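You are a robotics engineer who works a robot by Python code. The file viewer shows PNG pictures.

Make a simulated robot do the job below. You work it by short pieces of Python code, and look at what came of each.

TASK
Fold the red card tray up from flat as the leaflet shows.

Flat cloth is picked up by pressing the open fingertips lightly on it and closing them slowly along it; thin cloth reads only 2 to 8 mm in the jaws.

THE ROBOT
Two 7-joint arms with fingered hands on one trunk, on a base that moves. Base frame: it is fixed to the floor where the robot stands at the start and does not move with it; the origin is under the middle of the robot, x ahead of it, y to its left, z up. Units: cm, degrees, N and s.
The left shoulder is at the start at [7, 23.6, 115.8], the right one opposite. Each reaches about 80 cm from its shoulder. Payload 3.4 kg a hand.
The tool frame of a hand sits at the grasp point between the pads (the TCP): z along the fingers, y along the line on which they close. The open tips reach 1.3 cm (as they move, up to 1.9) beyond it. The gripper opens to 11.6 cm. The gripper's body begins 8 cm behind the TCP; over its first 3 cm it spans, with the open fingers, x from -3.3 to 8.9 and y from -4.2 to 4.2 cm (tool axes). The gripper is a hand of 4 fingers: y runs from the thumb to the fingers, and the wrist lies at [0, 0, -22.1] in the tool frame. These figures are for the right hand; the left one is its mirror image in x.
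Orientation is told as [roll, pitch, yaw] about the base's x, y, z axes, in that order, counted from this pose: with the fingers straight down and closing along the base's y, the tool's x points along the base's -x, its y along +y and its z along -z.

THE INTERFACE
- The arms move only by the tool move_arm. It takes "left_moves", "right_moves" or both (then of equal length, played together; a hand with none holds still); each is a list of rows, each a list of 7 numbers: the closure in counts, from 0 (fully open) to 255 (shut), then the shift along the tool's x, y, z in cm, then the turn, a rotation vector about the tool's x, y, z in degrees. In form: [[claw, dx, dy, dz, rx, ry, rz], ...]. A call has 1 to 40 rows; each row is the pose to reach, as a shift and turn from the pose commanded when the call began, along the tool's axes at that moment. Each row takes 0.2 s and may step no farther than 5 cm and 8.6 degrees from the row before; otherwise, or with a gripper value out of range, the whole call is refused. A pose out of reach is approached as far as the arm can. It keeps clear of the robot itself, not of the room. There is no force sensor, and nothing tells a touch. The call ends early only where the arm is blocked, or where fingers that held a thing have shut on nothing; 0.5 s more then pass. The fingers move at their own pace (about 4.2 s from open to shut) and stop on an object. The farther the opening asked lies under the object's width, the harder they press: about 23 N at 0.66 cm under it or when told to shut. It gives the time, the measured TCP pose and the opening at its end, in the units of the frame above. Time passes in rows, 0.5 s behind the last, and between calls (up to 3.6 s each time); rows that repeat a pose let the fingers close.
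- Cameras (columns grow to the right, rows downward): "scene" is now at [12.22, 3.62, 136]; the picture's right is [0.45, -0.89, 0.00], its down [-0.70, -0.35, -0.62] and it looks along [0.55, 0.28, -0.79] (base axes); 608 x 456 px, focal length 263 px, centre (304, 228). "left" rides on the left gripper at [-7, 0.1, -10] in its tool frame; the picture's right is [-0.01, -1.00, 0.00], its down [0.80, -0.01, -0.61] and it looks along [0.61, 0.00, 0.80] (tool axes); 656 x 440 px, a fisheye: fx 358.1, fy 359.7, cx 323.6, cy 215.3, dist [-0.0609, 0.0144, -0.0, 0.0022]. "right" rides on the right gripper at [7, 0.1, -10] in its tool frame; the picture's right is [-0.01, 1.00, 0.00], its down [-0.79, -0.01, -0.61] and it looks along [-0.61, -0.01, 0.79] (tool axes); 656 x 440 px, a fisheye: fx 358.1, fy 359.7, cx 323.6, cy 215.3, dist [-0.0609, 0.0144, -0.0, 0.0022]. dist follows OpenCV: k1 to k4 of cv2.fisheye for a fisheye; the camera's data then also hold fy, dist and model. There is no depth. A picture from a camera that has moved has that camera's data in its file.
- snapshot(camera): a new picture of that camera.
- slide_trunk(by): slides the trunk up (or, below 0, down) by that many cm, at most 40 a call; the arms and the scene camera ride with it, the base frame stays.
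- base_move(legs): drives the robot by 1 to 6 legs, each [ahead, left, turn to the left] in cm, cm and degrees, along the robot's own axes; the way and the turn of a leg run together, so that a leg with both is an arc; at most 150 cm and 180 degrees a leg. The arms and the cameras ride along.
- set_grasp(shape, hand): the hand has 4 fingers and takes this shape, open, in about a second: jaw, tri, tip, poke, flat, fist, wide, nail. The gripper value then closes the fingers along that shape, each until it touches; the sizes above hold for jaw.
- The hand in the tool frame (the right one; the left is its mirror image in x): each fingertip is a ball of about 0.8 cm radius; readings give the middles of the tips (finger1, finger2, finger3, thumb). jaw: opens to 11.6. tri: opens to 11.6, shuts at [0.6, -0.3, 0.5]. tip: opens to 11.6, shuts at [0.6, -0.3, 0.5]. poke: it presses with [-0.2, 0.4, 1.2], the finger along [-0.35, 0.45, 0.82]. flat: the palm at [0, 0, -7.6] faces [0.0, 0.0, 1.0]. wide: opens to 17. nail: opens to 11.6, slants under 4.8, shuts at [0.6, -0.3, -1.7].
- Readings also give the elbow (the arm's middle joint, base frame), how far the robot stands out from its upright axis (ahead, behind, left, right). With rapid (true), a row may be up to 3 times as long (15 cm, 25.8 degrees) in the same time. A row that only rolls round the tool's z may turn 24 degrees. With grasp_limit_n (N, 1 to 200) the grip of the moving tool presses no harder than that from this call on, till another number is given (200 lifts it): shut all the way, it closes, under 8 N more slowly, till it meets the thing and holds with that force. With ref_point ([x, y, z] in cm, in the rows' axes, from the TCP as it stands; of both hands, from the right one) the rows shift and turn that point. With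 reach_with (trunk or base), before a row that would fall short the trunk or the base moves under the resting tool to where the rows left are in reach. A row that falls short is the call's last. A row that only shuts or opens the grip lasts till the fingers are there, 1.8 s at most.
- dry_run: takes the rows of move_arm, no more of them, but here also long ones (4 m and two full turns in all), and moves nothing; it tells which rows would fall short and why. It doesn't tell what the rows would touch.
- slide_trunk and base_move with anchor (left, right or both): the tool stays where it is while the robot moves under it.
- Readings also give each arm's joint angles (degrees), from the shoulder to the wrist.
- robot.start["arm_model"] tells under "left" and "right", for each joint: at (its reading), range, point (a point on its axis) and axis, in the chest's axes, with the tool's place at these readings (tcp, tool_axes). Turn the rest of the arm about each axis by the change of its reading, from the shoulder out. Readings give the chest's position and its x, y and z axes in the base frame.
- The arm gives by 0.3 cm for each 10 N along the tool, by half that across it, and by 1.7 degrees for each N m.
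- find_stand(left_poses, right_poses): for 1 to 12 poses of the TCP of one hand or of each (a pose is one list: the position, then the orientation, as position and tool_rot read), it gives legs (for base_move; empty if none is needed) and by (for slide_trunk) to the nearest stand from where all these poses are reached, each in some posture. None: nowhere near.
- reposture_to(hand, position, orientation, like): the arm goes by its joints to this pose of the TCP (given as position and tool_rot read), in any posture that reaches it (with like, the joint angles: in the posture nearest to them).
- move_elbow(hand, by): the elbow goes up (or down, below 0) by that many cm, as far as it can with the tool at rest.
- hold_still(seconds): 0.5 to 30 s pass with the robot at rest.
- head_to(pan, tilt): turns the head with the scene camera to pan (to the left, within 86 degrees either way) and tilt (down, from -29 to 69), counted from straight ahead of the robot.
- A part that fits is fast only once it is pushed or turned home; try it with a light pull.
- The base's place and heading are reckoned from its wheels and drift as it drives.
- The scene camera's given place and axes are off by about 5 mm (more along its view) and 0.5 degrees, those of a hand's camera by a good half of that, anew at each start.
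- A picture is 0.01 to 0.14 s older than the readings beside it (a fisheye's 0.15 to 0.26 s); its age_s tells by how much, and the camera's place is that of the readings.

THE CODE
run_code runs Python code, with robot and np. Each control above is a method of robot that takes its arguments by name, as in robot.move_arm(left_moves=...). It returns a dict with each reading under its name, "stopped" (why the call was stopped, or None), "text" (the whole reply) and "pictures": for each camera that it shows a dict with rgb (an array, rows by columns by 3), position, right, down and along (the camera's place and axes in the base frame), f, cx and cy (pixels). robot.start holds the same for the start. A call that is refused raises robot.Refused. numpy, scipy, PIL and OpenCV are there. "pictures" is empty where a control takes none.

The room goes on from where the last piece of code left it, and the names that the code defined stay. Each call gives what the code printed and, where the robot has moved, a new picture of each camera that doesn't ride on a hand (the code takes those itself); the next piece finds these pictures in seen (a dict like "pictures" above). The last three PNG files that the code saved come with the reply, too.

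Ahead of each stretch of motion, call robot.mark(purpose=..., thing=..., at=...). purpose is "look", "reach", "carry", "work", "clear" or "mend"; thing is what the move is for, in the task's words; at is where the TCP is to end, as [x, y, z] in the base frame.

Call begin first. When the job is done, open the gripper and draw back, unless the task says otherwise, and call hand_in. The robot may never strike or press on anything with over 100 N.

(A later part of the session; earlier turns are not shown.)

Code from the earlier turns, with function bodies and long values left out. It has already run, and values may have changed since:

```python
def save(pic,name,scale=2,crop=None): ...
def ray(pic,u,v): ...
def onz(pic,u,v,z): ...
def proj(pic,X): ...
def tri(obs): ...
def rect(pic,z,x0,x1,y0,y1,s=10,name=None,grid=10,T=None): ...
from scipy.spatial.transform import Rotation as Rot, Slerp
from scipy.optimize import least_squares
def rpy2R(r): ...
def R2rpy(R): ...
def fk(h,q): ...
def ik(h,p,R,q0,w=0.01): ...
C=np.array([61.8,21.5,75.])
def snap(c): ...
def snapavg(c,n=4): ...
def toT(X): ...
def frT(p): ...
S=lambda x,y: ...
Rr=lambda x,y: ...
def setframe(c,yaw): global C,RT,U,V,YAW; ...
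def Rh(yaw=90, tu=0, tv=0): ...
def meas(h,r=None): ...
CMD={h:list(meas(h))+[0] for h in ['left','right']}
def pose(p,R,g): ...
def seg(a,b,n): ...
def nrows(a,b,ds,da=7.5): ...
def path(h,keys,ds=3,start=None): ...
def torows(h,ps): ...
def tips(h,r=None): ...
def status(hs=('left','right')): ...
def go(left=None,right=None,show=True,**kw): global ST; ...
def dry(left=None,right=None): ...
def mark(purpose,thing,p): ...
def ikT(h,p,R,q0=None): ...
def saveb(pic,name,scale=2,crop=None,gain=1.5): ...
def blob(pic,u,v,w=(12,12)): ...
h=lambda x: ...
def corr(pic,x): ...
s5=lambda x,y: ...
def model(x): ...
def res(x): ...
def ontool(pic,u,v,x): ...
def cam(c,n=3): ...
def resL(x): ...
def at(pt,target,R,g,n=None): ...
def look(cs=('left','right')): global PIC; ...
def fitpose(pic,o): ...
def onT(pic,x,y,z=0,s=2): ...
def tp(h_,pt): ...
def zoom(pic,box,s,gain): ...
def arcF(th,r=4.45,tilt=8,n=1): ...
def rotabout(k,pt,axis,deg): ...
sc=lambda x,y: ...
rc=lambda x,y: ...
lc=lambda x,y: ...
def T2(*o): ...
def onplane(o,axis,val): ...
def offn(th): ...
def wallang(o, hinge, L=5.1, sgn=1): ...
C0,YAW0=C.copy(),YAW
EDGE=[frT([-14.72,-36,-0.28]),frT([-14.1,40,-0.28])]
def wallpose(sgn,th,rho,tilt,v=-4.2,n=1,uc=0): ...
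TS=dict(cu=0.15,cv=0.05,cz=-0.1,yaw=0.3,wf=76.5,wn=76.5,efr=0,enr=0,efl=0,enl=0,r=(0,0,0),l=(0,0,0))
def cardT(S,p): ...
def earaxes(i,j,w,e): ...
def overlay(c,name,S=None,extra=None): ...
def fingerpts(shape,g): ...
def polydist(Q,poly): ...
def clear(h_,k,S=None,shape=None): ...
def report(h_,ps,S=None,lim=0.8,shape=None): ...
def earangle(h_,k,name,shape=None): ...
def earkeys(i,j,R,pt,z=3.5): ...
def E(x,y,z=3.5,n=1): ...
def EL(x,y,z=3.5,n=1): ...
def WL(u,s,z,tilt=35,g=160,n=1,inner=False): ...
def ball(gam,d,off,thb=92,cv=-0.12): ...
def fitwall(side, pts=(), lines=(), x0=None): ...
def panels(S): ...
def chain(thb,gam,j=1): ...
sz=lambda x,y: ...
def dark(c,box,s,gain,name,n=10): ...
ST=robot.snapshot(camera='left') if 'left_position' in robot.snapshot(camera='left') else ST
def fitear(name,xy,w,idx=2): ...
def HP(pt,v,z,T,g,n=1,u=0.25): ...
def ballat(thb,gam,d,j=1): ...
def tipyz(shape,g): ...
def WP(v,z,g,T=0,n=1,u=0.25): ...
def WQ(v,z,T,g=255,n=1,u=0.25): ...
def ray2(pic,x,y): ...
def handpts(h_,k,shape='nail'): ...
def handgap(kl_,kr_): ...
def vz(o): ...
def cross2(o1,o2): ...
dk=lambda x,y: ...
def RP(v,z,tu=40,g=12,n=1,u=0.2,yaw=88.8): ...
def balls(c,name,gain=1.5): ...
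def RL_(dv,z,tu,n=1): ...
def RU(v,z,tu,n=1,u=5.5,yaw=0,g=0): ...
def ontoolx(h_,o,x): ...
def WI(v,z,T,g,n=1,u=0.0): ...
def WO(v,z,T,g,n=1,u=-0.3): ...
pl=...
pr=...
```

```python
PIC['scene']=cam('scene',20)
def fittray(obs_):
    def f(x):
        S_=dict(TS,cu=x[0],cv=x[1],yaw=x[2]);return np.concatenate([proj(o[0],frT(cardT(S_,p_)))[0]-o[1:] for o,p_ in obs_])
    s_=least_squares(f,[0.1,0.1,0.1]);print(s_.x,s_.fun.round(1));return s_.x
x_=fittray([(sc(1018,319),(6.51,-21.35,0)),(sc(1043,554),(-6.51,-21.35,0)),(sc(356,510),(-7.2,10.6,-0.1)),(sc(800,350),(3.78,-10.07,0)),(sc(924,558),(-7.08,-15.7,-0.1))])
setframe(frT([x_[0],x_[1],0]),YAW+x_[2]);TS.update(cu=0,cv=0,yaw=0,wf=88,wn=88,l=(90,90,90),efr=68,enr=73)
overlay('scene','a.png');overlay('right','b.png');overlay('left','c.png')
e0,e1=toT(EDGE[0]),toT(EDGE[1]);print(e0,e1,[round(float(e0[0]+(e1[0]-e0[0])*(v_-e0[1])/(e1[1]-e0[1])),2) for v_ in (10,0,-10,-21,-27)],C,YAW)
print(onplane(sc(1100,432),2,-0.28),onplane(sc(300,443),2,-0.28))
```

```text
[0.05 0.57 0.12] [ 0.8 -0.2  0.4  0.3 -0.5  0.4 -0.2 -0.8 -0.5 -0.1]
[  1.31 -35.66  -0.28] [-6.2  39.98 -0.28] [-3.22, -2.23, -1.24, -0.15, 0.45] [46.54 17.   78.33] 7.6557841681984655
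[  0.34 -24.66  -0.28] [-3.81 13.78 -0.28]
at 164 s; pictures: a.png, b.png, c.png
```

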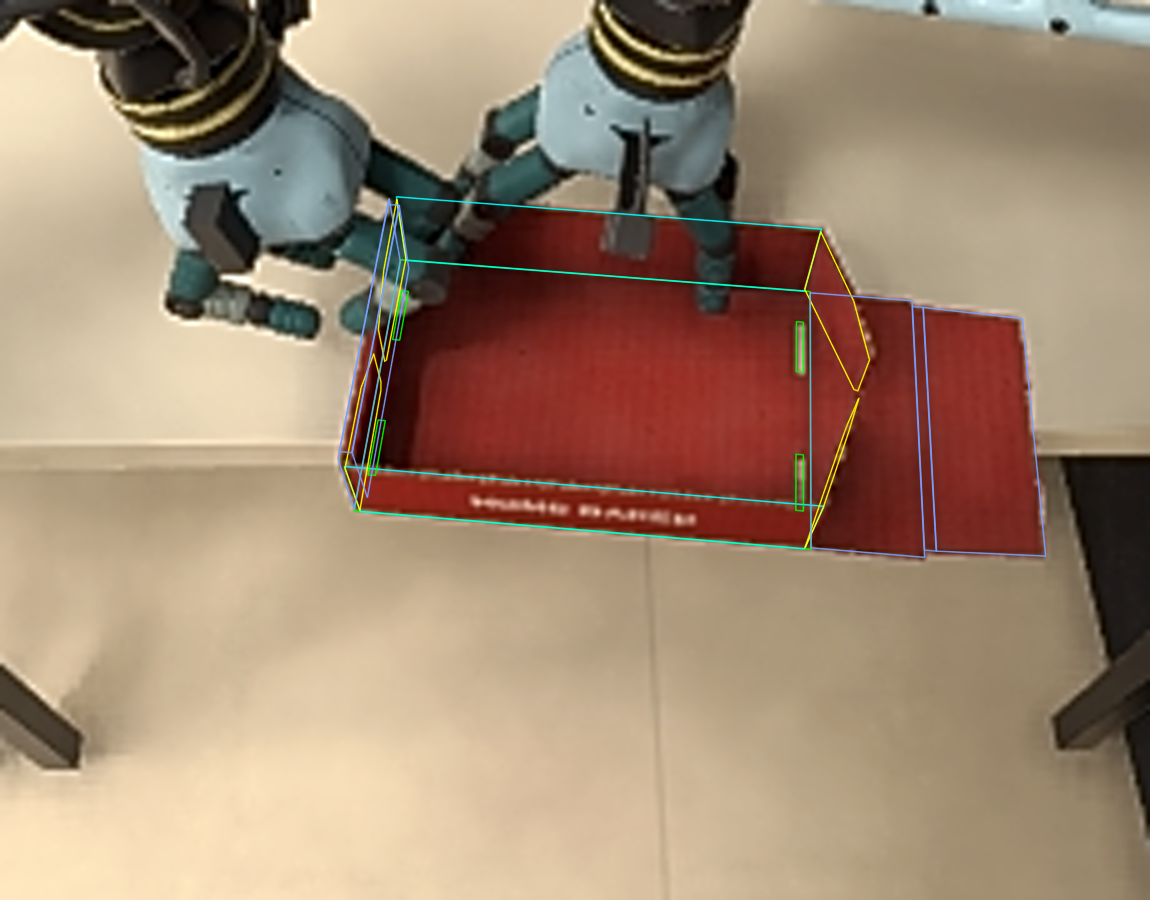

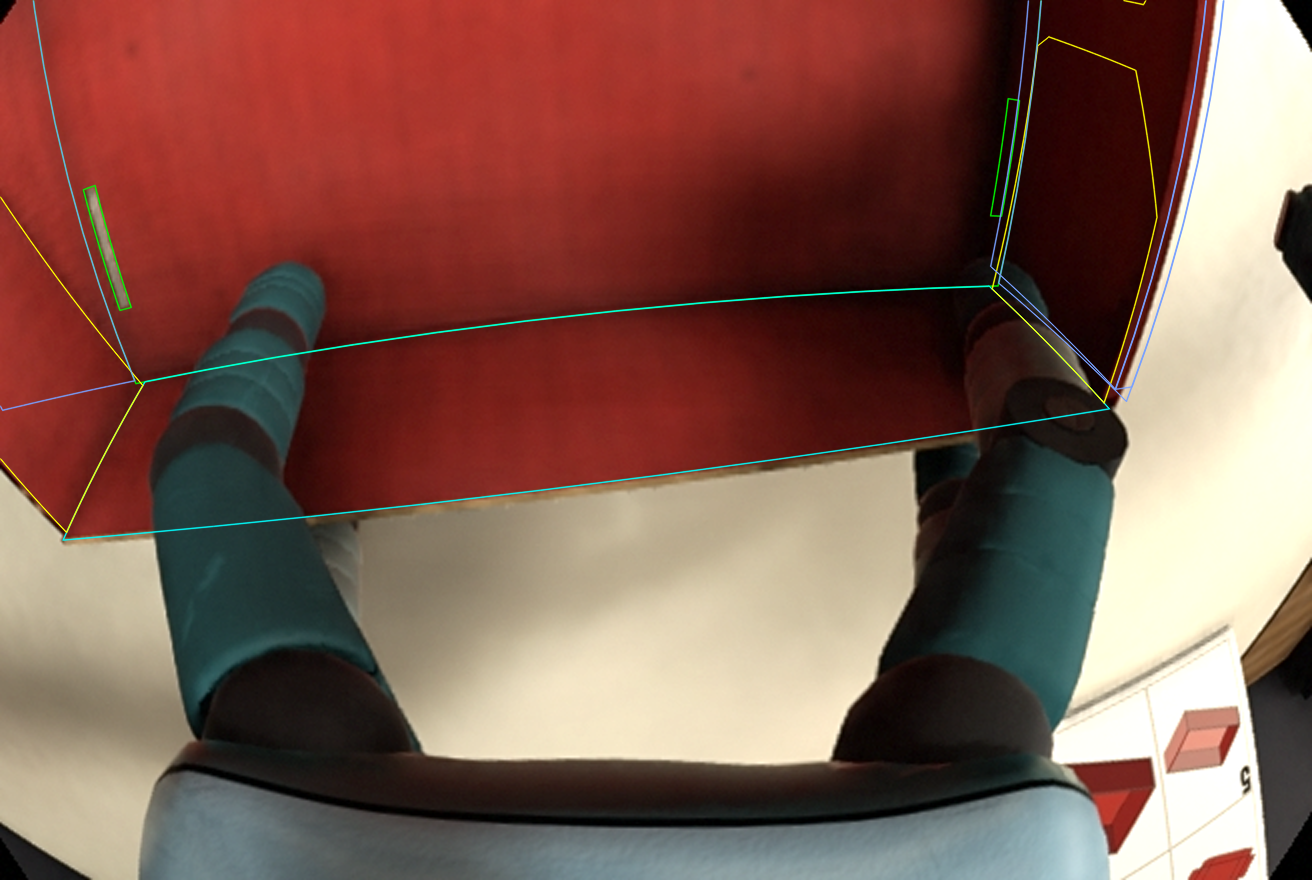

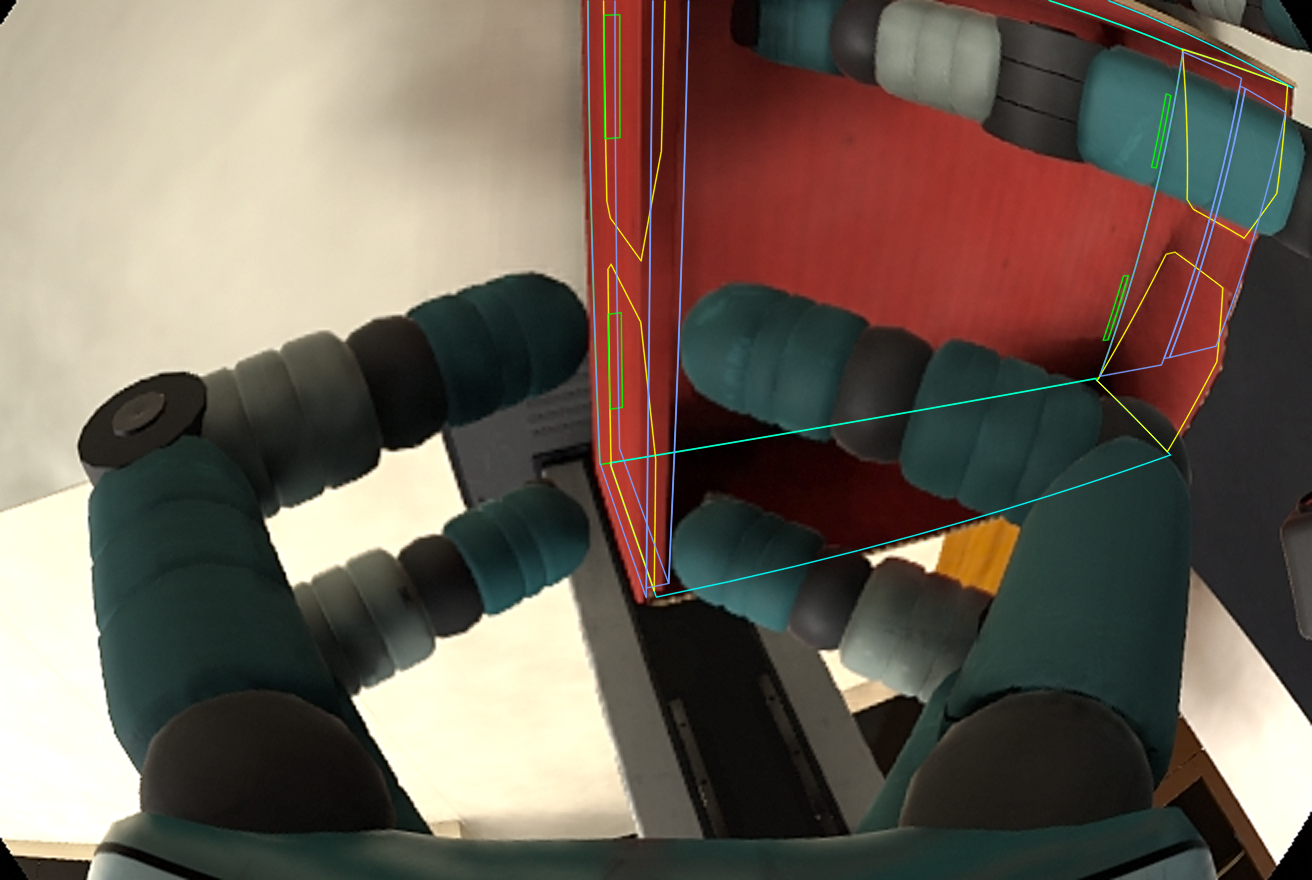

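```python
def Rz(a): return Rot.from_euler('z',a,degrees=True).as_matrix()
def WR(u,s,z,tilt=35,g=160,n=1,yaw=0):
    y,zz=tipyz('nail',g);return at([-1.9,-y,zz],[u,-10.6-s,z-0.1],Rz(yaw)@Rh(0,tilt),g,n)
def smooth(ps,k=1):
    ps=[list(p_) for p_ in ps]
    for _ in range(k):
        q_=[p_[0].copy() for p_ in ps]
        for i in range(1,len(ps)-1): ps[i][0]=0.25*q_[i-1]+0.5*q_[i]+0.25*q_[i+1]
    return ps
def PL(v,z,T,g,n=1,u=0.1): return pose([u,v,z],Rh(0,-T),g)+[n]
pr=smooth(path('right',[pose([7.3,0.2,5.8],Rh(0,10),25)+[2],pose([7.3,-2.5,8.0],Rh(0,11),50)+[2],pose([7.3,-12,7.9],Rh(0,14),100)+[4],pose([7.3,-17,5.0],Rh(0,17),140)+[3],pose([7.3,-17.7,2.6],Rh(0,18),160)+[2],WR(9.2,9.9,1.6,18),WR(9.2,9.9,0.5,18)]))
pl=smooth(path('left',[PL(11.0,7.6,14,200,3),PL(7.5,8.0,10,165,3),PL(-1.5,8.0,5,115,4),PL(-7.8,7.0,1,78,3),PL(-8.6,5.2,0,66),PL(-8.6,3.4,0,60),PL(-8.3,2.3,0,60)]))
pl+=path('left',[PL(-6.9,2.0,0,60),PL(-5.3,2.0,0,60),PL(-3.9,1.9,0,60),PL(-3.2,1.5,0,60),PL(-3.15,0.7,0,60)],start=pl[-1])
report('right',pr,lim=0.7);print();report('left',pl,lim=0.7)
print([handgap(pl[i],pr[min(i,len(pr)-1)]) for i in range(len(pl))])
q_=None
for k_ in pr[::4]+[pr[-1],WR(-5,12.6,-1.2),WR(-5,9,-1.6)]:
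    q_,e_1,J_=ikT('right',toT(k_[0]),RT.T@k_[1],q_);print(q_.round(),round(e_1,2),J_[3].round())
q_=None
for k_ in pl[::4]+[pl[-1]]:
    q_,e_1,J_=ikT('left',toT(k_[0]),RT.T@k_[1],q_);print(q_.round(),round(e_1,2),J_[3].round())
dry(left=pl,right=pr)
```

```text
0 [7.3  0.51 4.37] 12 {}
1 [ 7.3  -0.06  5.72] 25 {}
2 [ 7.3  -1.15  6.9 ] 37 {}
3 [ 7.3  -2.76  7.72] 50 {}
4 [ 7.3  -4.87  7.98] 62 {}
5 [ 7.3  -7.25  7.95] 75 {}
6 [ 7.3  -9.62  7.92] 87 {}
7 [  7.3  -11.82   7.66] 100 {}
8 [  7.3  -13.67   6.93] 113 {}
9 [  7.3  -15.33   5.97] 126 {}
10 [  7.3  -16.67   4.94] 140 {}
11 [  7.3  -17.35   3.8 ] 150 {}
12 [  7.3  -17.54   2.48] 160 {}
13 [  7.3  -17.49   1.05] 160 {}
14 [  7.3  -17.41  -0.2 ] 160 {'ir': (-0.38, 3), 'table': (-0.12, 2)}

0 [ 0.08 10.91  7.04] 225 {}
1 [ 0.09 10.96  7.32] 212 {}
2 [ 0.1  10.7   7.56] 200 {}
3 [0.1  9.83 7.73] 188 {}
4 [0.1  8.67 7.87] 176 {}
5 [0.1  7.23 7.97] 165 {}
6 [0.1  5.25 8.  ] 152 {}
7 [0.1 3.  8. ] 140 {}
8 [0.1  0.75 8.  ] 127 {}
9 [ 0.1  -1.46  7.92] 115 {}
10 [ 0.1  -3.6   7.67] 102 {}
11 [ 0.1  -5.7   7.33] 90 {}
12 [ 0.1  -7.47  6.63] 78 {}
13 [ 0.1 -8.4  5.2] 66 {'efr': (0.51, 3)}
14 [ 0.1  -8.52  3.58] 60 {'efr': (0.35, 3)}
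15 [ 0.1 -8.3  2.3] 60 {'efr': (0.12, 3), 'enr': (0.59, 2)}
16 [ 0.1 -6.9  2. ] 60 {'efr': (-0.8, 3), 'enr': (-0.76, 2)}
17 [ 0.1 -5.3  2. ] 60 {'efr': (0.62, 3), 'enr': (0.25, 2)}
18 [ 0.1 -3.9  1.9] 60 {'floor': (0.62, 0)}
19 [ 0.1 -3.2  1.5] 60 {'floor': (0.22, 0), 'table': (0.48, 0)}
20 [ 0.1  -3.15  0.7 ] 60 {'floor': (-0.58, 0), 'table': (-0.32, 0)}
[(2.68, 3, 0), (2.44, 3, 0), (2.47, 3, 0), (2.67, 3, 0), (3.25, 3, 0), (3.95, 3, 0), (4.24, 3, 0), (4.08, 3, 0), (3.67, 3, 0), (3.29, 3, 0), (2.81, 3, 0), (2.01, 3, 0), (1.38, 3, 0), (1.22, 3, 0), (1.17, 3, 0), (1.13, 3, 0), (1.32, 3, 0), (2.02, 3, 0), (2.98, 3, 0), (3.56, 3, 0), (3.74, 3, 0)]
[  85.   19. -103.   78.   93.  -66.  -27.] 0.0 [ -8. -29.  34.]
[  89.   31. -101.   88.   95.  -67.  -29.] 0.01 [ -9. -34.  36.]
[  87.   47. -102.   95.   97.  -65.  -40.] 0.01 [-13. -41.  36.]
[  81.   52. -102.   92.   98.  -58.  -50.] 0.01 [-14. -43.  34.]
[  78.   50. -103.   89.   97.  -56.  -51.] 0.0 [-14. -42.  33.]
[  70.   79. -107.  117.  105.  -37.  -67.] 0.02 [-25. -50.  34.]
[  70.   73. -108.  118.   98.  -35.  -57.] 0.01 [-23. -49.  33.]
[ 77.  42. -90. 103. -93.  71. -35.] 0.0 [-19.  40.  32.]
[ 79.  36. -91. 102. -94.  75. -30.] 0.0 [-17.  38.  33.]
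[ 81.  19. -93.  93. -96.  79. -20.] 0.01 [-13.  31.  33.]
[ 81.  -2. -95.  74. -97.  82. -18.] 0.01 [-12.  21.  33.]
[  77.   -3.  -98.   71. -100.   78.  -19.] 0.0 [-12.  20.  31.]
[  76.    4. -100.   77. -101.   77.  -19.] 0.01 [-12.  24.  30.]
[  76.    4. -100.   77. -101.   77.  -19.] 0.0 [-12.  24.  30.]
every row is in reach
left fingertips at the last pose, as now bent (base frame): [[48.7, 15.3, 80.6], [44.9, 14.9, 80.6], [45.2, 12.4, 80.6], [49.0, 12.9, 80.6]]
right fingertips at the last pose, as now bent (base frame): [[53.3, 6.8, 79.7], [57.1, 7.3, 79.7], [58.8, -5.1, 75.6], [55.0, -5.6, 75.7]]
at 164 s; pictures: scene
```

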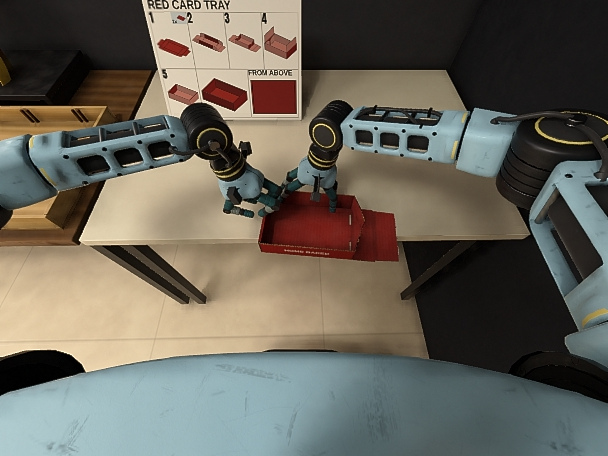

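```python
W_=[onplane((PIC['scene'],x,y),2,-C[2]) for x,y in ((406,264),(421,350))];print(W_)
wv=lambda u:W_[0][1]+(W_[1][1]-W_[0][1])*(u-W_[0][0])/(W_[1][0]-W_[0][0]);print(wv(-25),wv(-14))
saveb(PIC['scene'],'a.png',4,(360,200,608,400),2.0)
```

```text
[array([ 27.12, -53.46, -78.33]), array([-15.67, -55.94, -78.33])]
-56.4788608312655 -55.84193239792612
at 164 s; pictures: a.png
```

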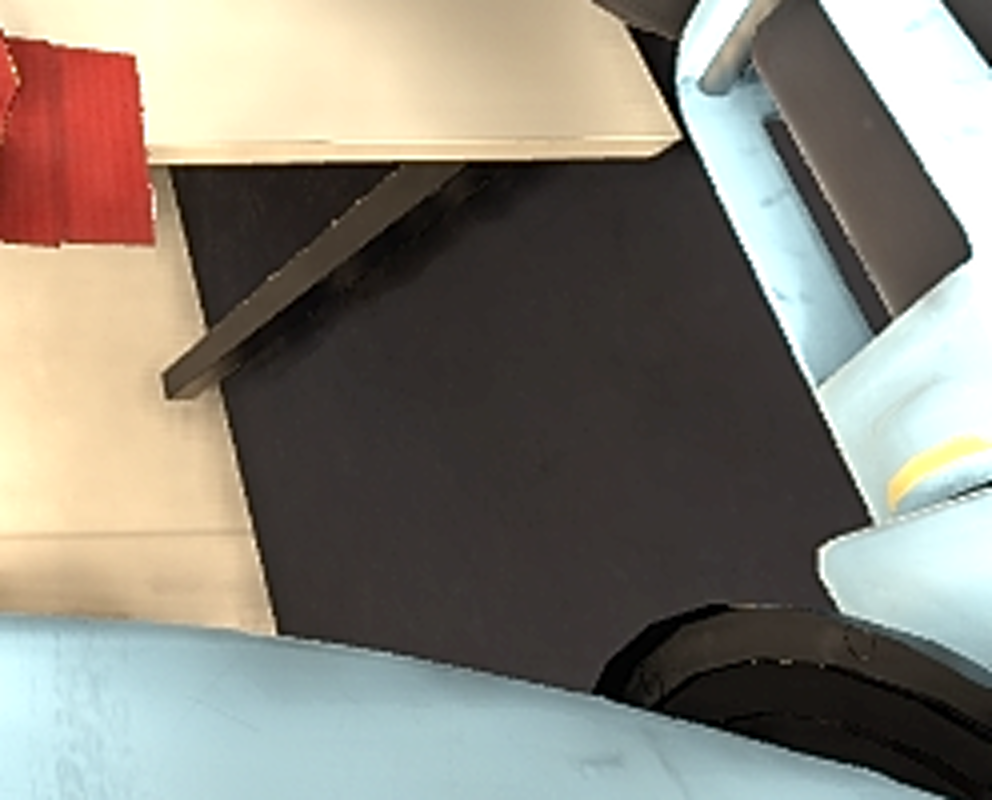

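```python
print(toT(C0),YAW0)
mark('reach','right ears of the card tray',pl[14][0])
go(left=pl[:15],right=pr,show=False)
if not ST['stopped']:
    status();print(ST['stands out'])
    look([]);overlay('left','c.png')
    ok=tips('left')[2:,1].max()<-13.3 and abs(tips('left')[2:,0].mean())<0.5
    if ok:
        mark('work','right ears of the card tray',pl[-1][0]);go(left=pl[15:])
look(['left','scene'])
```

```text
[12.1   1.71  0.  ] 13.788028421091006
t 167.4 stopped None
left T [ 0.14 -8.53  3.51] err [ 0.04 -0.   -0.06] rot err [-0.1   0.1  -0.06] gap 8.94 g 60.0 q [ 78.  -6. -98.  69. -98.  79. -19.] elbow [-12.48  18.99  31.76]
   tips tool [[-1.91, 5.16, 0.51], [1.94, 5.21, 0.55], [1.87, -5.17, 0.48], [-1.77, -5.22, 0.51]]  tray [[2.05, -3.37, 2.99], [-1.8, -3.32, 2.96], [-1.74, -13.7, 3.05], [1.9, -13.75, 3.01]]
right T [  7.15 -17.69   0.02] err [-0.15 -0.28  0.22] rot err [ 0.   -0.1   0.14] gap 4.04 g 160.0 q [  78.   51. -103.   90.   97.  -56.  -51.] elbow [-14.64 -42.74  32.84]
   tips tool [[1.93, 2.66, -1.45], [-1.9, 2.64, -1.43], [-1.91, -2.69, -1.46], [1.86, -2.59, -1.65]]  tray [[5.21, -15.62, 2.22], [9.04, -15.62, 2.2], [9.07, -20.7, 0.58], [5.3, -20.67, 0.79]]
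[54.2, 26.3, 29.3, 50.2]
t 169.2 stopped None
left T [-0.06 -3.21  1.14] err [-0.16 -0.06  0.44] rot err [-0.1   0.   -0.06] gap 8.88 g 60.0 q [  77.    4. -100.   78. -100.   76.  -19.] elbow [-12.48  23.72  30.66]
   tips tool [[-1.91, 5.1, 0.3], [1.92, 5.19, 0.45], [1.87, -5.17, 0.48], [-1.77, -5.22, 0.51]]  tray [[1.85, 1.88, 0.83], [-1.98, 1.98, 0.68], [-1.94, -8.38, 0.67], [1.7, -8.44, 0.64]]
at 169 s; pictures: scene, c.png, a.png, b.png
```

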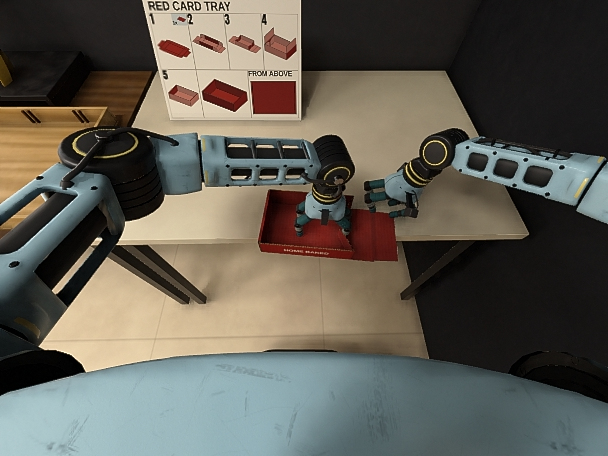

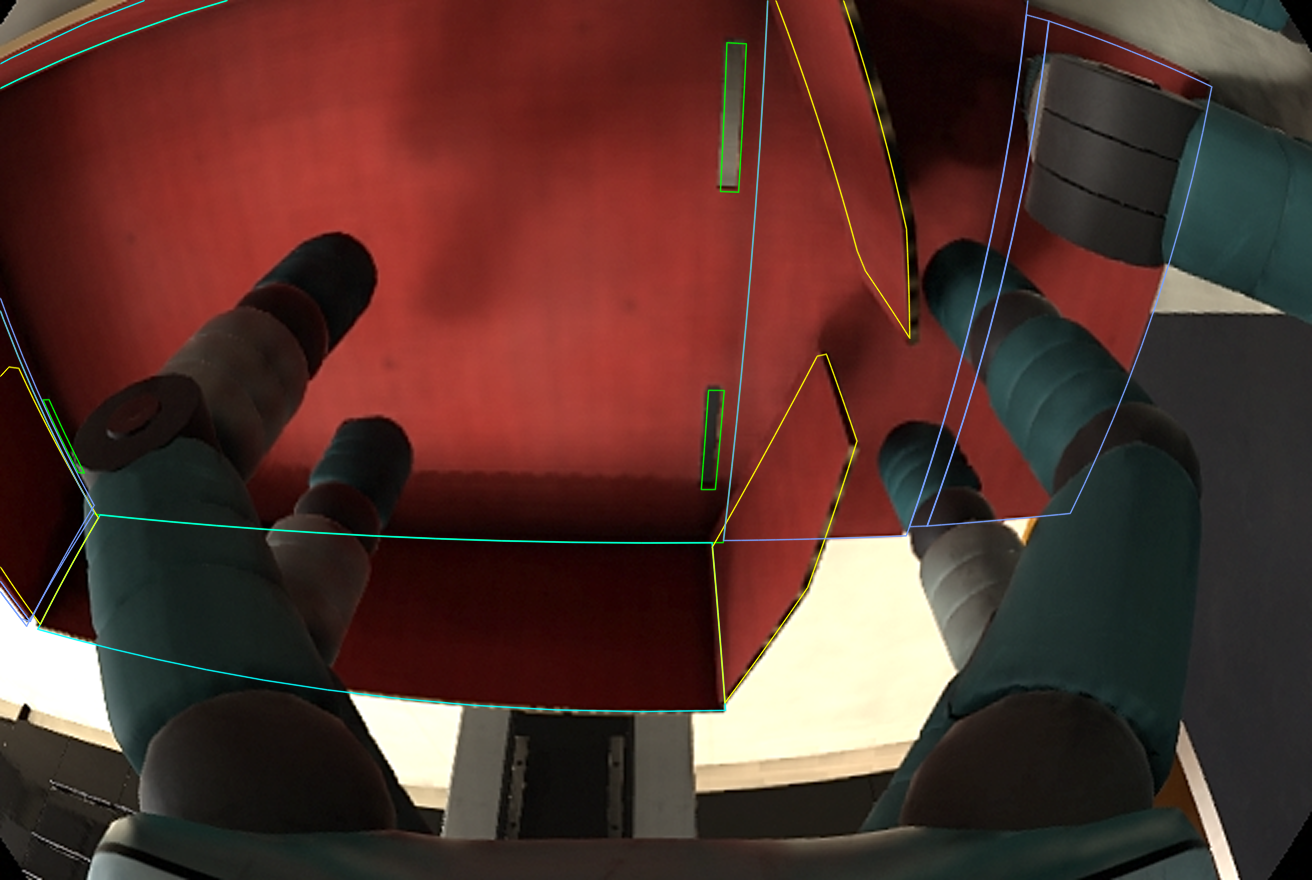

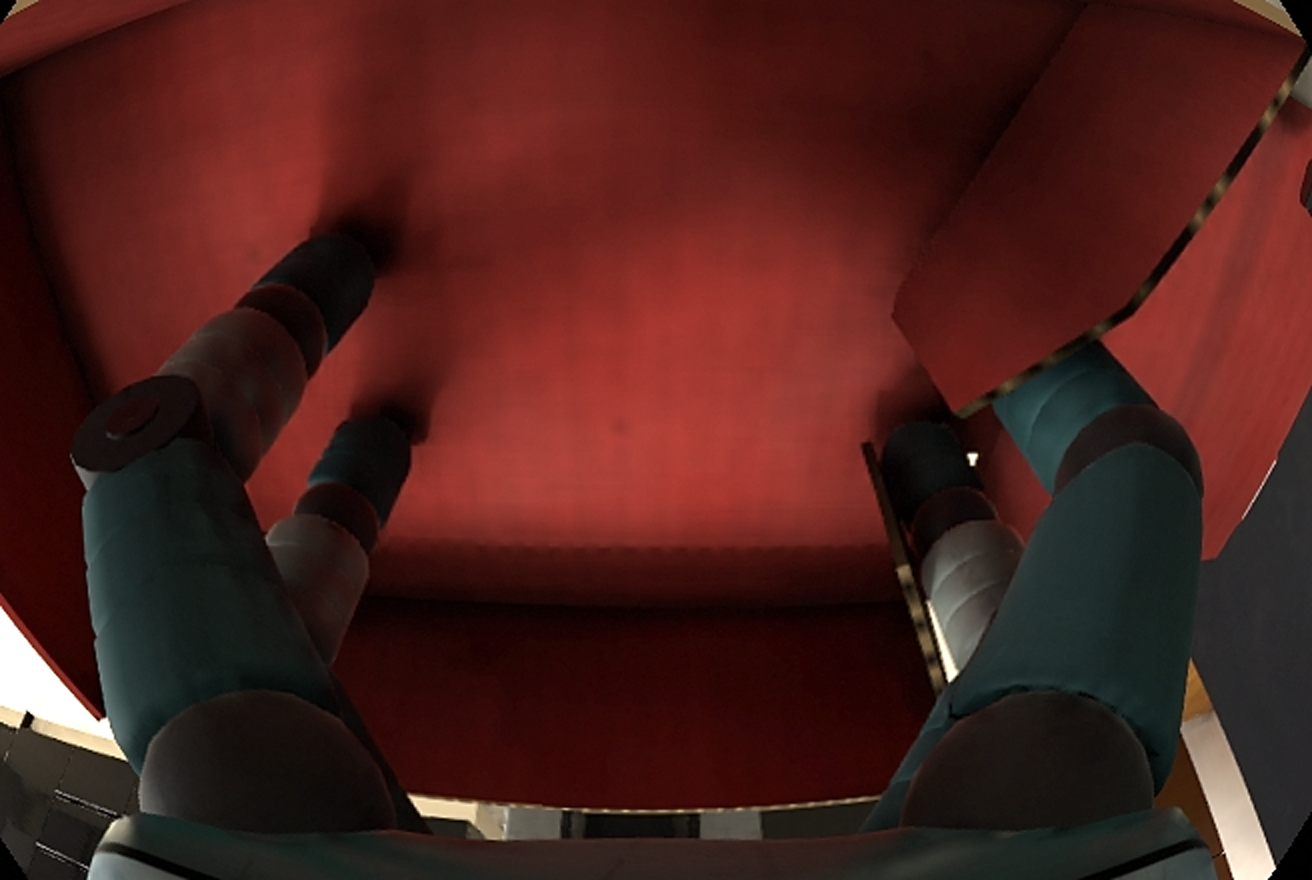

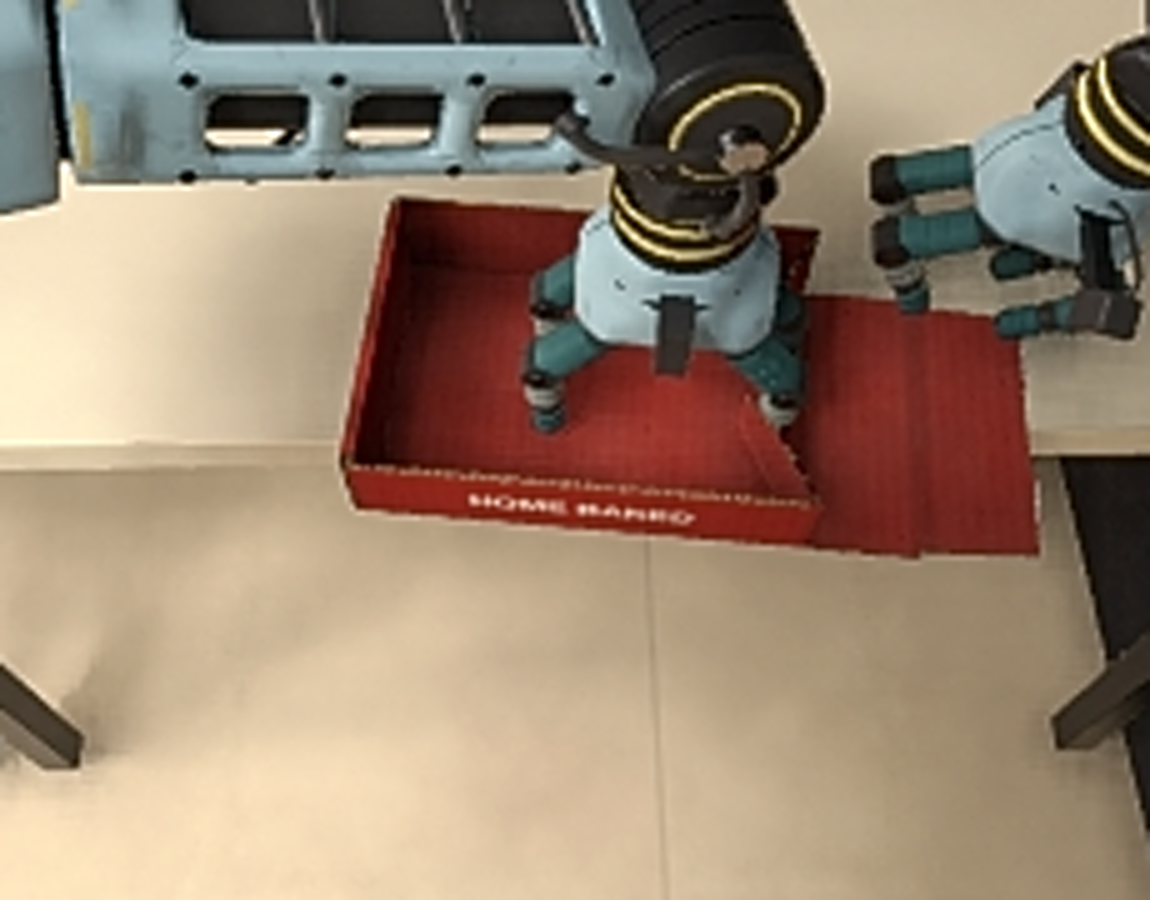

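```python
def shift(k,d): k=list(k);k[0]=k[0]+RT@np.array(d,float);return k
for dv in (7,9,11):
    k_=shift(WR(-5,12.6,-1.2),[0,dv,0]);q_,e_1,J_=ikT('right',toT(k_[0]),RT.T@k_[1]);print(dv,q_.round(),J_[3].round(1))
D1=[0,10,0]
pl=path('left',[list(CMD['left'])+[1],shift(CMD['left'],[0,0.6,0])+[1],shift(CMD['left'],[0,9.2,0])+[4],shift(CMD['left'],D1)+[1]])
pr=smooth(path('right',[WR(9.2,9.9,2.0,18),WR(8.0,9.4,3.0,19),shift(WR(-3.6,13.8,2.6,30,n=5),D1),shift(WR(-4.9,13.0,1.0,33),D1),shift(WR(-5.0,12.6,-1.2,35),D1)]))
q_=None
for i,k_ in enumerate(pr):
    q_,e_1,J_=ikT('right',toT(k_[0]),RT.T@k_[1],q_);kl_=pl[min(i,len(pl)-1)]
    S_=dict(TS,cv=toT(kl_[0])[1]+3.15+0.2)
    print(q_.round(),J_[3].round(1),handgap(kl_,k_),{n:v for n,v in clear('right',k_,S_).items() if v[0]<1.2})
```

```text
7 [  69.   68. -107.  118.   91.  -34.  -46.] [-21.2 -48.1  32.2]
9 [  69.   65. -107.  118.   88.  -34.  -41.] [-20.  -47.2  31.6]
11 [  68.   61. -106.  118.   84.  -34.  -35.] [-18.8 -46.2  31. ]
[  79.   51. -102.   90.   98.  -57.  -51.] [-14.4 -42.7  33.3] (4.27, 3, 0) {'ir': (1.12, 3)}
[  80.   53. -103.   95.   97.  -57.  -48.] [-15.  -43.5  33.7] (4.03, 3, 0) {}
[  80.   56. -103.  101.   96.  -54.  -46.] [-16.  -44.4  33.7] (5.17, 3, 0) {}
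[  79.   58. -103.  106.   94.  -52.  -43.] [-16.9 -45.2  33.6] (6.49, 2, 0) {}
[  78.   61. -104.  111.   92.  -49.  -40.] [-17.7 -45.9  33.5] (7.65, 2, 0) {}
[  77.   63. -105.  116.   89.  -46.  -37.] [-18.5 -46.5  33.4] (8.84, 2, 1) {}
[  75.   64. -105.  120.   86.  -43.  -34.] [-19.1 -46.9  33.1] (8.86, 2, 1) {}
[  73.   64. -106.  120.   85.  -38.  -35.] [-19.5 -47.   32.4] (8.42, 2, 1) {}
[  70.   63. -107.  118.   86.  -34.  -38.] [-19.3 -46.7  31.5] (7.95, 2, 1) {'ir': (1.07, 1)}
at 169 s; pictures: none, as the robot has not moved
```

```python
D1=[0,11,0]
pl=path('left',[list(CMD['left'])+[1],shift(CMD['left'],[0,0.6,0])+[1],shift(CMD['left'],[0,10.2,0])+[4],shift(CMD['left'],D1)+[1]])
pr=smooth(path('right',[WR(9.2,9.9,2.0,18),WR(8.0,9.3,3.0,19),shift(WR(-3.6,14.0,2.6,30,n=5),D1),shift(WR(-4.9,13.2,1.0,33),D1),shift(WR(-5.0,12.8,-1.2,35),D1)]))
mark('reach','right end wall of the card tray',pr[-1][0])
go(left=pl,right=pr);print(ST['stands out'])
setframe(frT([0,11.2,0]),YAW);TS.update(efr=122,enr=122)
look([]);overlay('scene','a.png');overlay('left','b.png');overlay('right','c.png')
```

```text
t 172.5 stopped None
left T [-0.04  7.6   1.07] err [-0.14 -0.25  0.37] rot err [ 0.1   0.2  -0.06] gap 8.74 g 60.0 q [  79.   24. -102.   93. -101.   75.  -24.] elbow [-13.99  33.24  32.  ]
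   tips tool [[-1.86, 5.33, 0.42], [1.89, 5.21, 0.49], [1.92, -5.23, 0.52], [-1.8, -5.19, 0.4]]  tray [[1.82, 12.93, 0.66], [-1.93, 12.81, 0.6], [-1.97, 2.37, 0.55], [1.75, 2.41, 0.66]]
right T [-6.94 -9.53 -0.98] err [-0.04 -0.25 -0.01] rot err [ 0.3  -0.1  -0.16] gap 4.32 g 160.0 q [  69.   62. -107.  119.   84.  -33.  -35.] elbow [-19.28 -46.57  31.19]
   tips tool [[1.93, 2.66, -1.45], [-1.9, 2.64, -1.43], [-1.91, -2.69, -1.46], [1.8, -2.69, -1.52]]  tray [[-8.87, -8.19, 1.74], [-5.04, -8.2, 1.72], [-5.03, -12.57, -1.34], [-8.74, -12.59, -1.29]]
[54.2, 26.3, 38.9, 53.6]
at 173 s; pictures: scene, a.png, b.png, c.png
```

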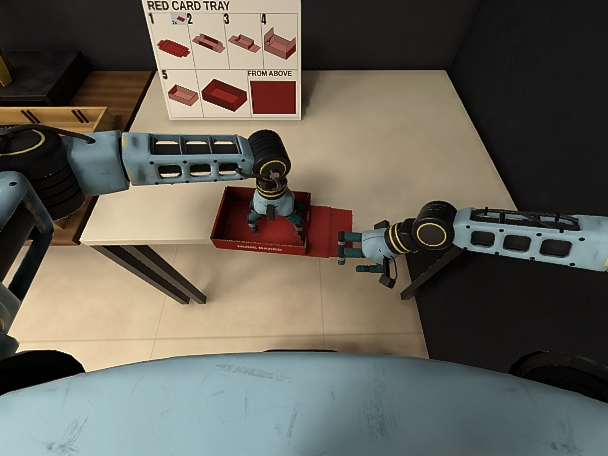

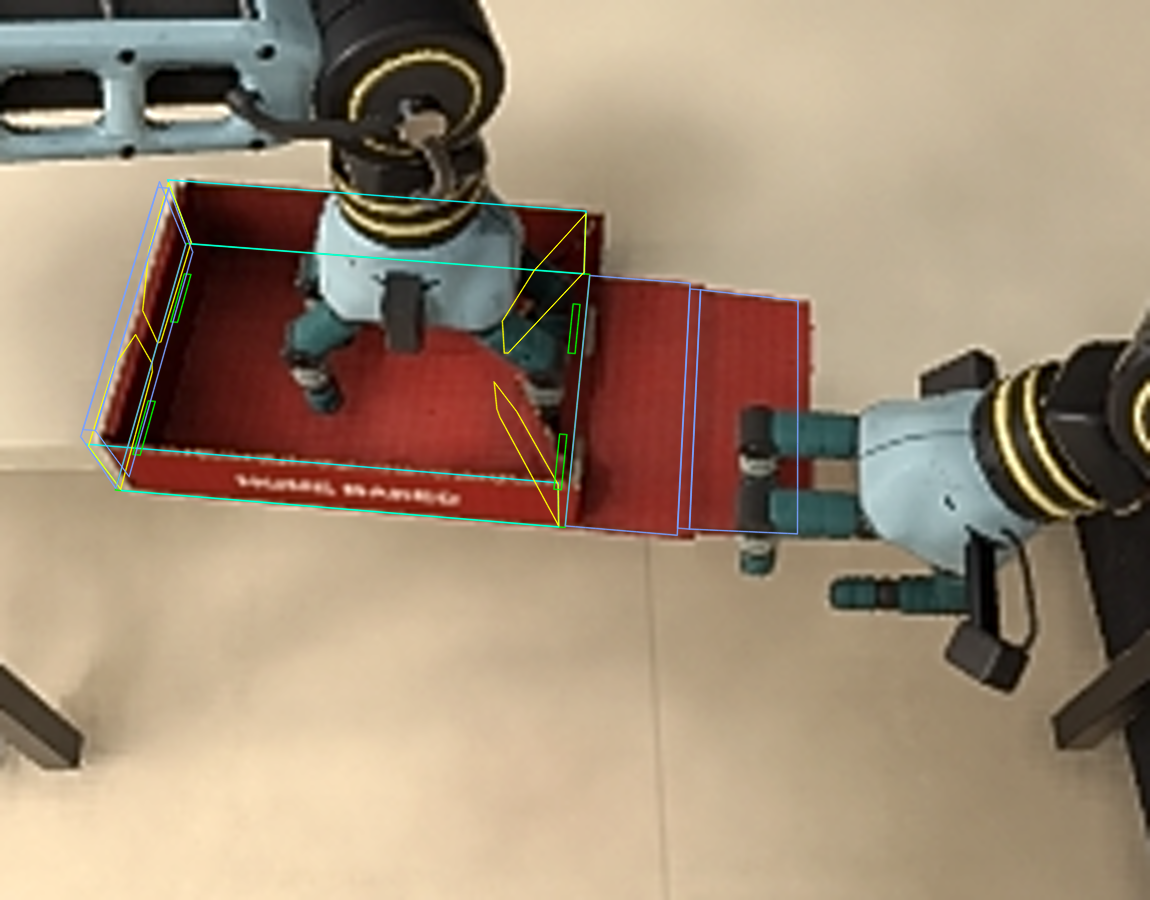

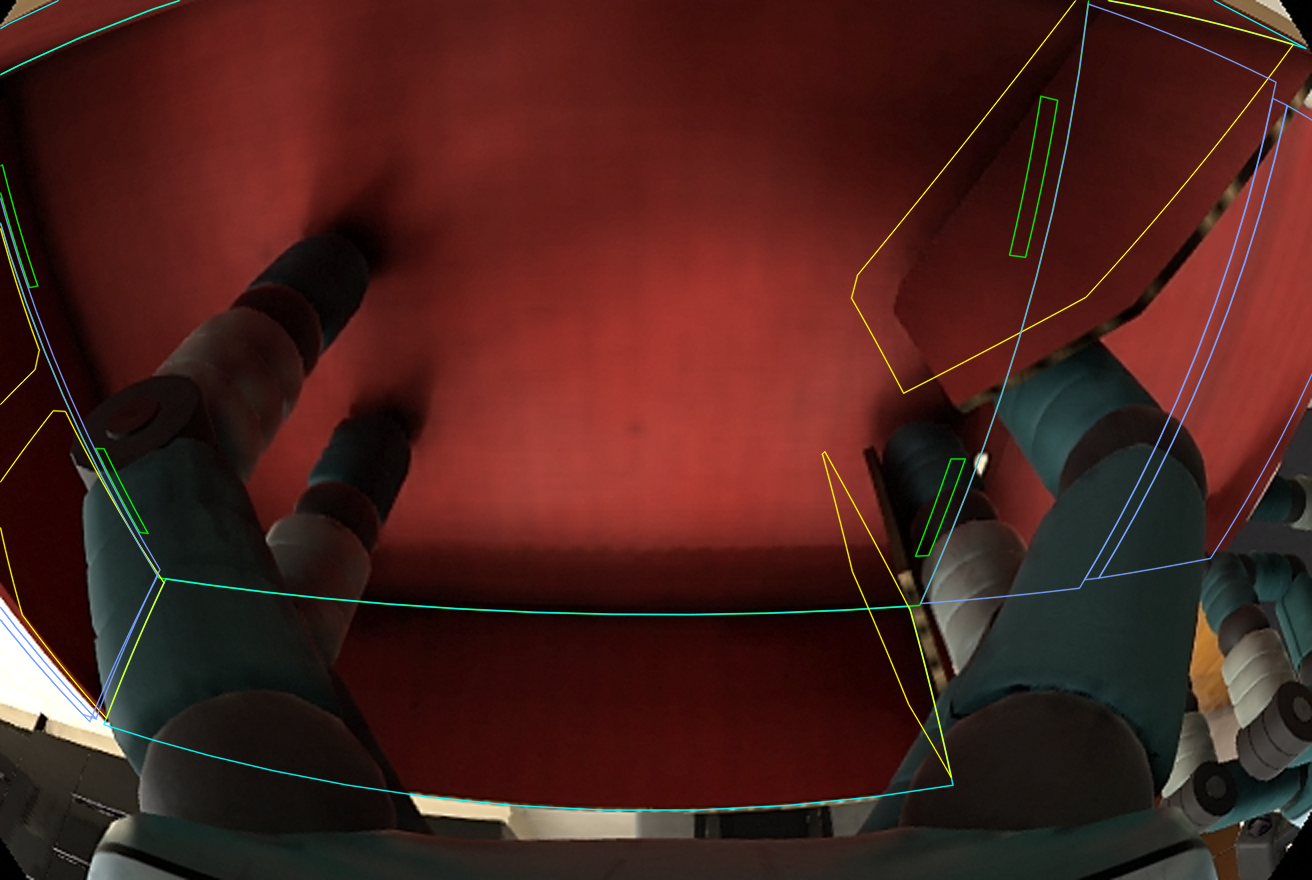

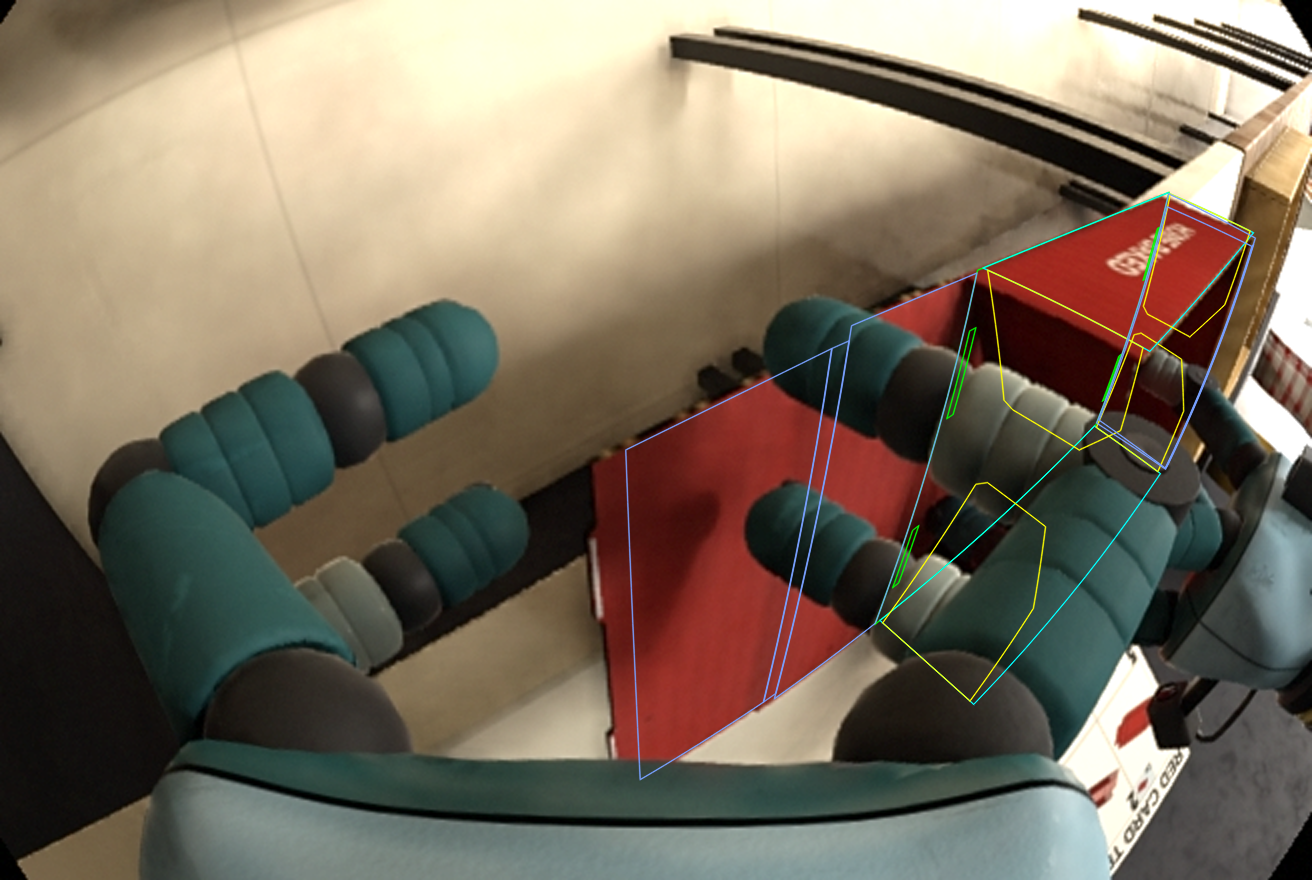

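```python
setframe(frT([0,-0.65,0]),YAW)
print(toT(CMD['left'][0]),toT(C0))
D2=np.array([10,-5.5,0])
pr1=path('right',[WR(-5.1,s_,z_) for s_,z_ in ((10.8,-1.6),(9,-1.55),(8.8,-.4),(8.7,1),(8.4,2.4))])
fr_=[0.06,0.25,0.5,0.75,0.94,1.0]
pr2=path('right',[shift(WR(-5.2,8.7*np.cos(np.radians(a_)),8.7*np.sin(np.radians(a_))),D2*f_) for a_,f_ in zip((21,25,28,30,31,32),fr_)],start=pr1[-1])
pl2=path('left',[shift(CMD['left'],D2*f_)+[1] for f_ in fr_])
print([handgap(a_,b_) for a_,b_ in zip(pl2,pr2)])
dry(left=[CMD['left']]*len(pr1)+pl2,right=pr1+pr2)
NE=[0,5.88,1.27]
piv=toT(pl2[-1][0]+pl2[-1][1]@np.array(NE));print(piv)
for T_ in (0,25,50):
    k_=at(NE,piv,Rh(0,-T_),60);q_,e_1,J_=ikT('left',toT(k_[0]),RT.T@k_[1]);print(T_,q_.round(),round(e_1,2),J_[3].round(1))
```

```text
[ 0.1 -2.7  0.7] [12.1  -8.84  0.  ]
[(5.14, 2, 1), (5.04, 2, 1), (4.97, 2, 1), (4.93, 2, 1), (4.91, 2, 1), (4.89, 2, 1)]
every row is in reach
left fingertips at the last pose, as now bent (base frame): [[57.3, 26.1, 78.5], [53.5, 25.5, 78.4], [54.9, 15.1, 78.4], [58.6, 15.8, 78.5]]
right fingertips at the last pose, as now bent (base frame): [[48.7, 8.7, 85.9], [52.4, 9.2, 85.9], [53.0, 4.8, 82.8], [49.3, 4.4, 82.8]]
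[10.1  -2.32 -0.57]
0 [ 76.  -0. -97.  49. -96.  76. -45.] 0.05 [-12.6  10.7  30.7]
25 [ 71.  19. -86.  63. -85.  65. -56.] 0.03 [-14.3  19.5  29. ]
50 [ 58.  26. -69.  61. -68.  64. -79.] 0.04 [-17.7  22.9  24.8]
at 173 s; pictures: scene
```

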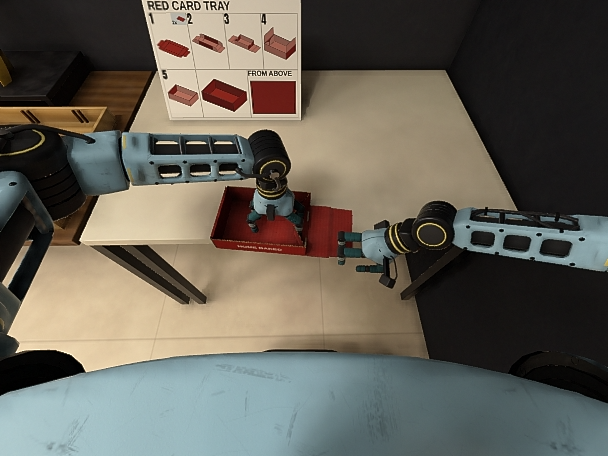

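```python
D2=np.array([9.6,-5.6,0])
pr2=path('right',[shift(WR(-5.2,8.7*np.cos(np.radians(a_)),8.7*np.sin(np.radians(a_))),D2*f_) for a_,f_ in zip((21,25,28,30,31,32),fr_)],start=pr1[-1])
pl2=path('left',[shift(CMD['left'],D2*f_)+[1] for f_ in fr_])
mark('work','right end wall of the card tray',pr2[-1][0])
go(left=[CMD['left']]*len(pr1)+pl2,right=pr1+pr2)
setframe(frT(D2*0.96),YAW);TS['r']=(37,0,0)
look([]);overlay('scene','a.png');overlay('left','b.png');overlay('right','c.png')
```

```text
t 175.4 stopped None
left T [ 9.63 -8.41  1.  ] err [-0.07 -0.11  0.3 ] rot err [-0.    0.1   0.14] gap 9.07 g 60.0 q [ 77.   1. -98.  53. -96.  76. -42.] elbow [-12.38  11.45  31.11]
   tips tool [[-1.89, 5.35, 0.53], [1.84, 5.25, 0.46], [1.9, -5.34, 0.36], [-1.86, -5.52, 0.35]]  tray [[11.5, -3.05, 0.47], [7.77, -3.16, 0.55], [7.74, -13.75, 0.65], [11.5, -13.92, 0.65]]
right T [  2.53 -20.19   4.9 ] err [0.03 0.27 0.06] rot err [ 0.3  -0.   -0.16] gap 4.33 g 160.0 q [ 75.  57. -97. 104. 104. -46. -49.] elbow [-16.04 -55.05  32.41]
   tips tool [[1.93, 2.66, -1.45], [-1.9, 2.64, -1.43], [-1.91, -2.69, -1.46], [1.8, -2.69, -1.52]]  tray [[0.61, -18.85, 7.62], [4.44, -18.86, 7.6], [4.44, -23.23, 4.54], [0.73, -23.26, 4.59]]
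at 175 s; pictures: scene, a.png, b.png, c.png
```

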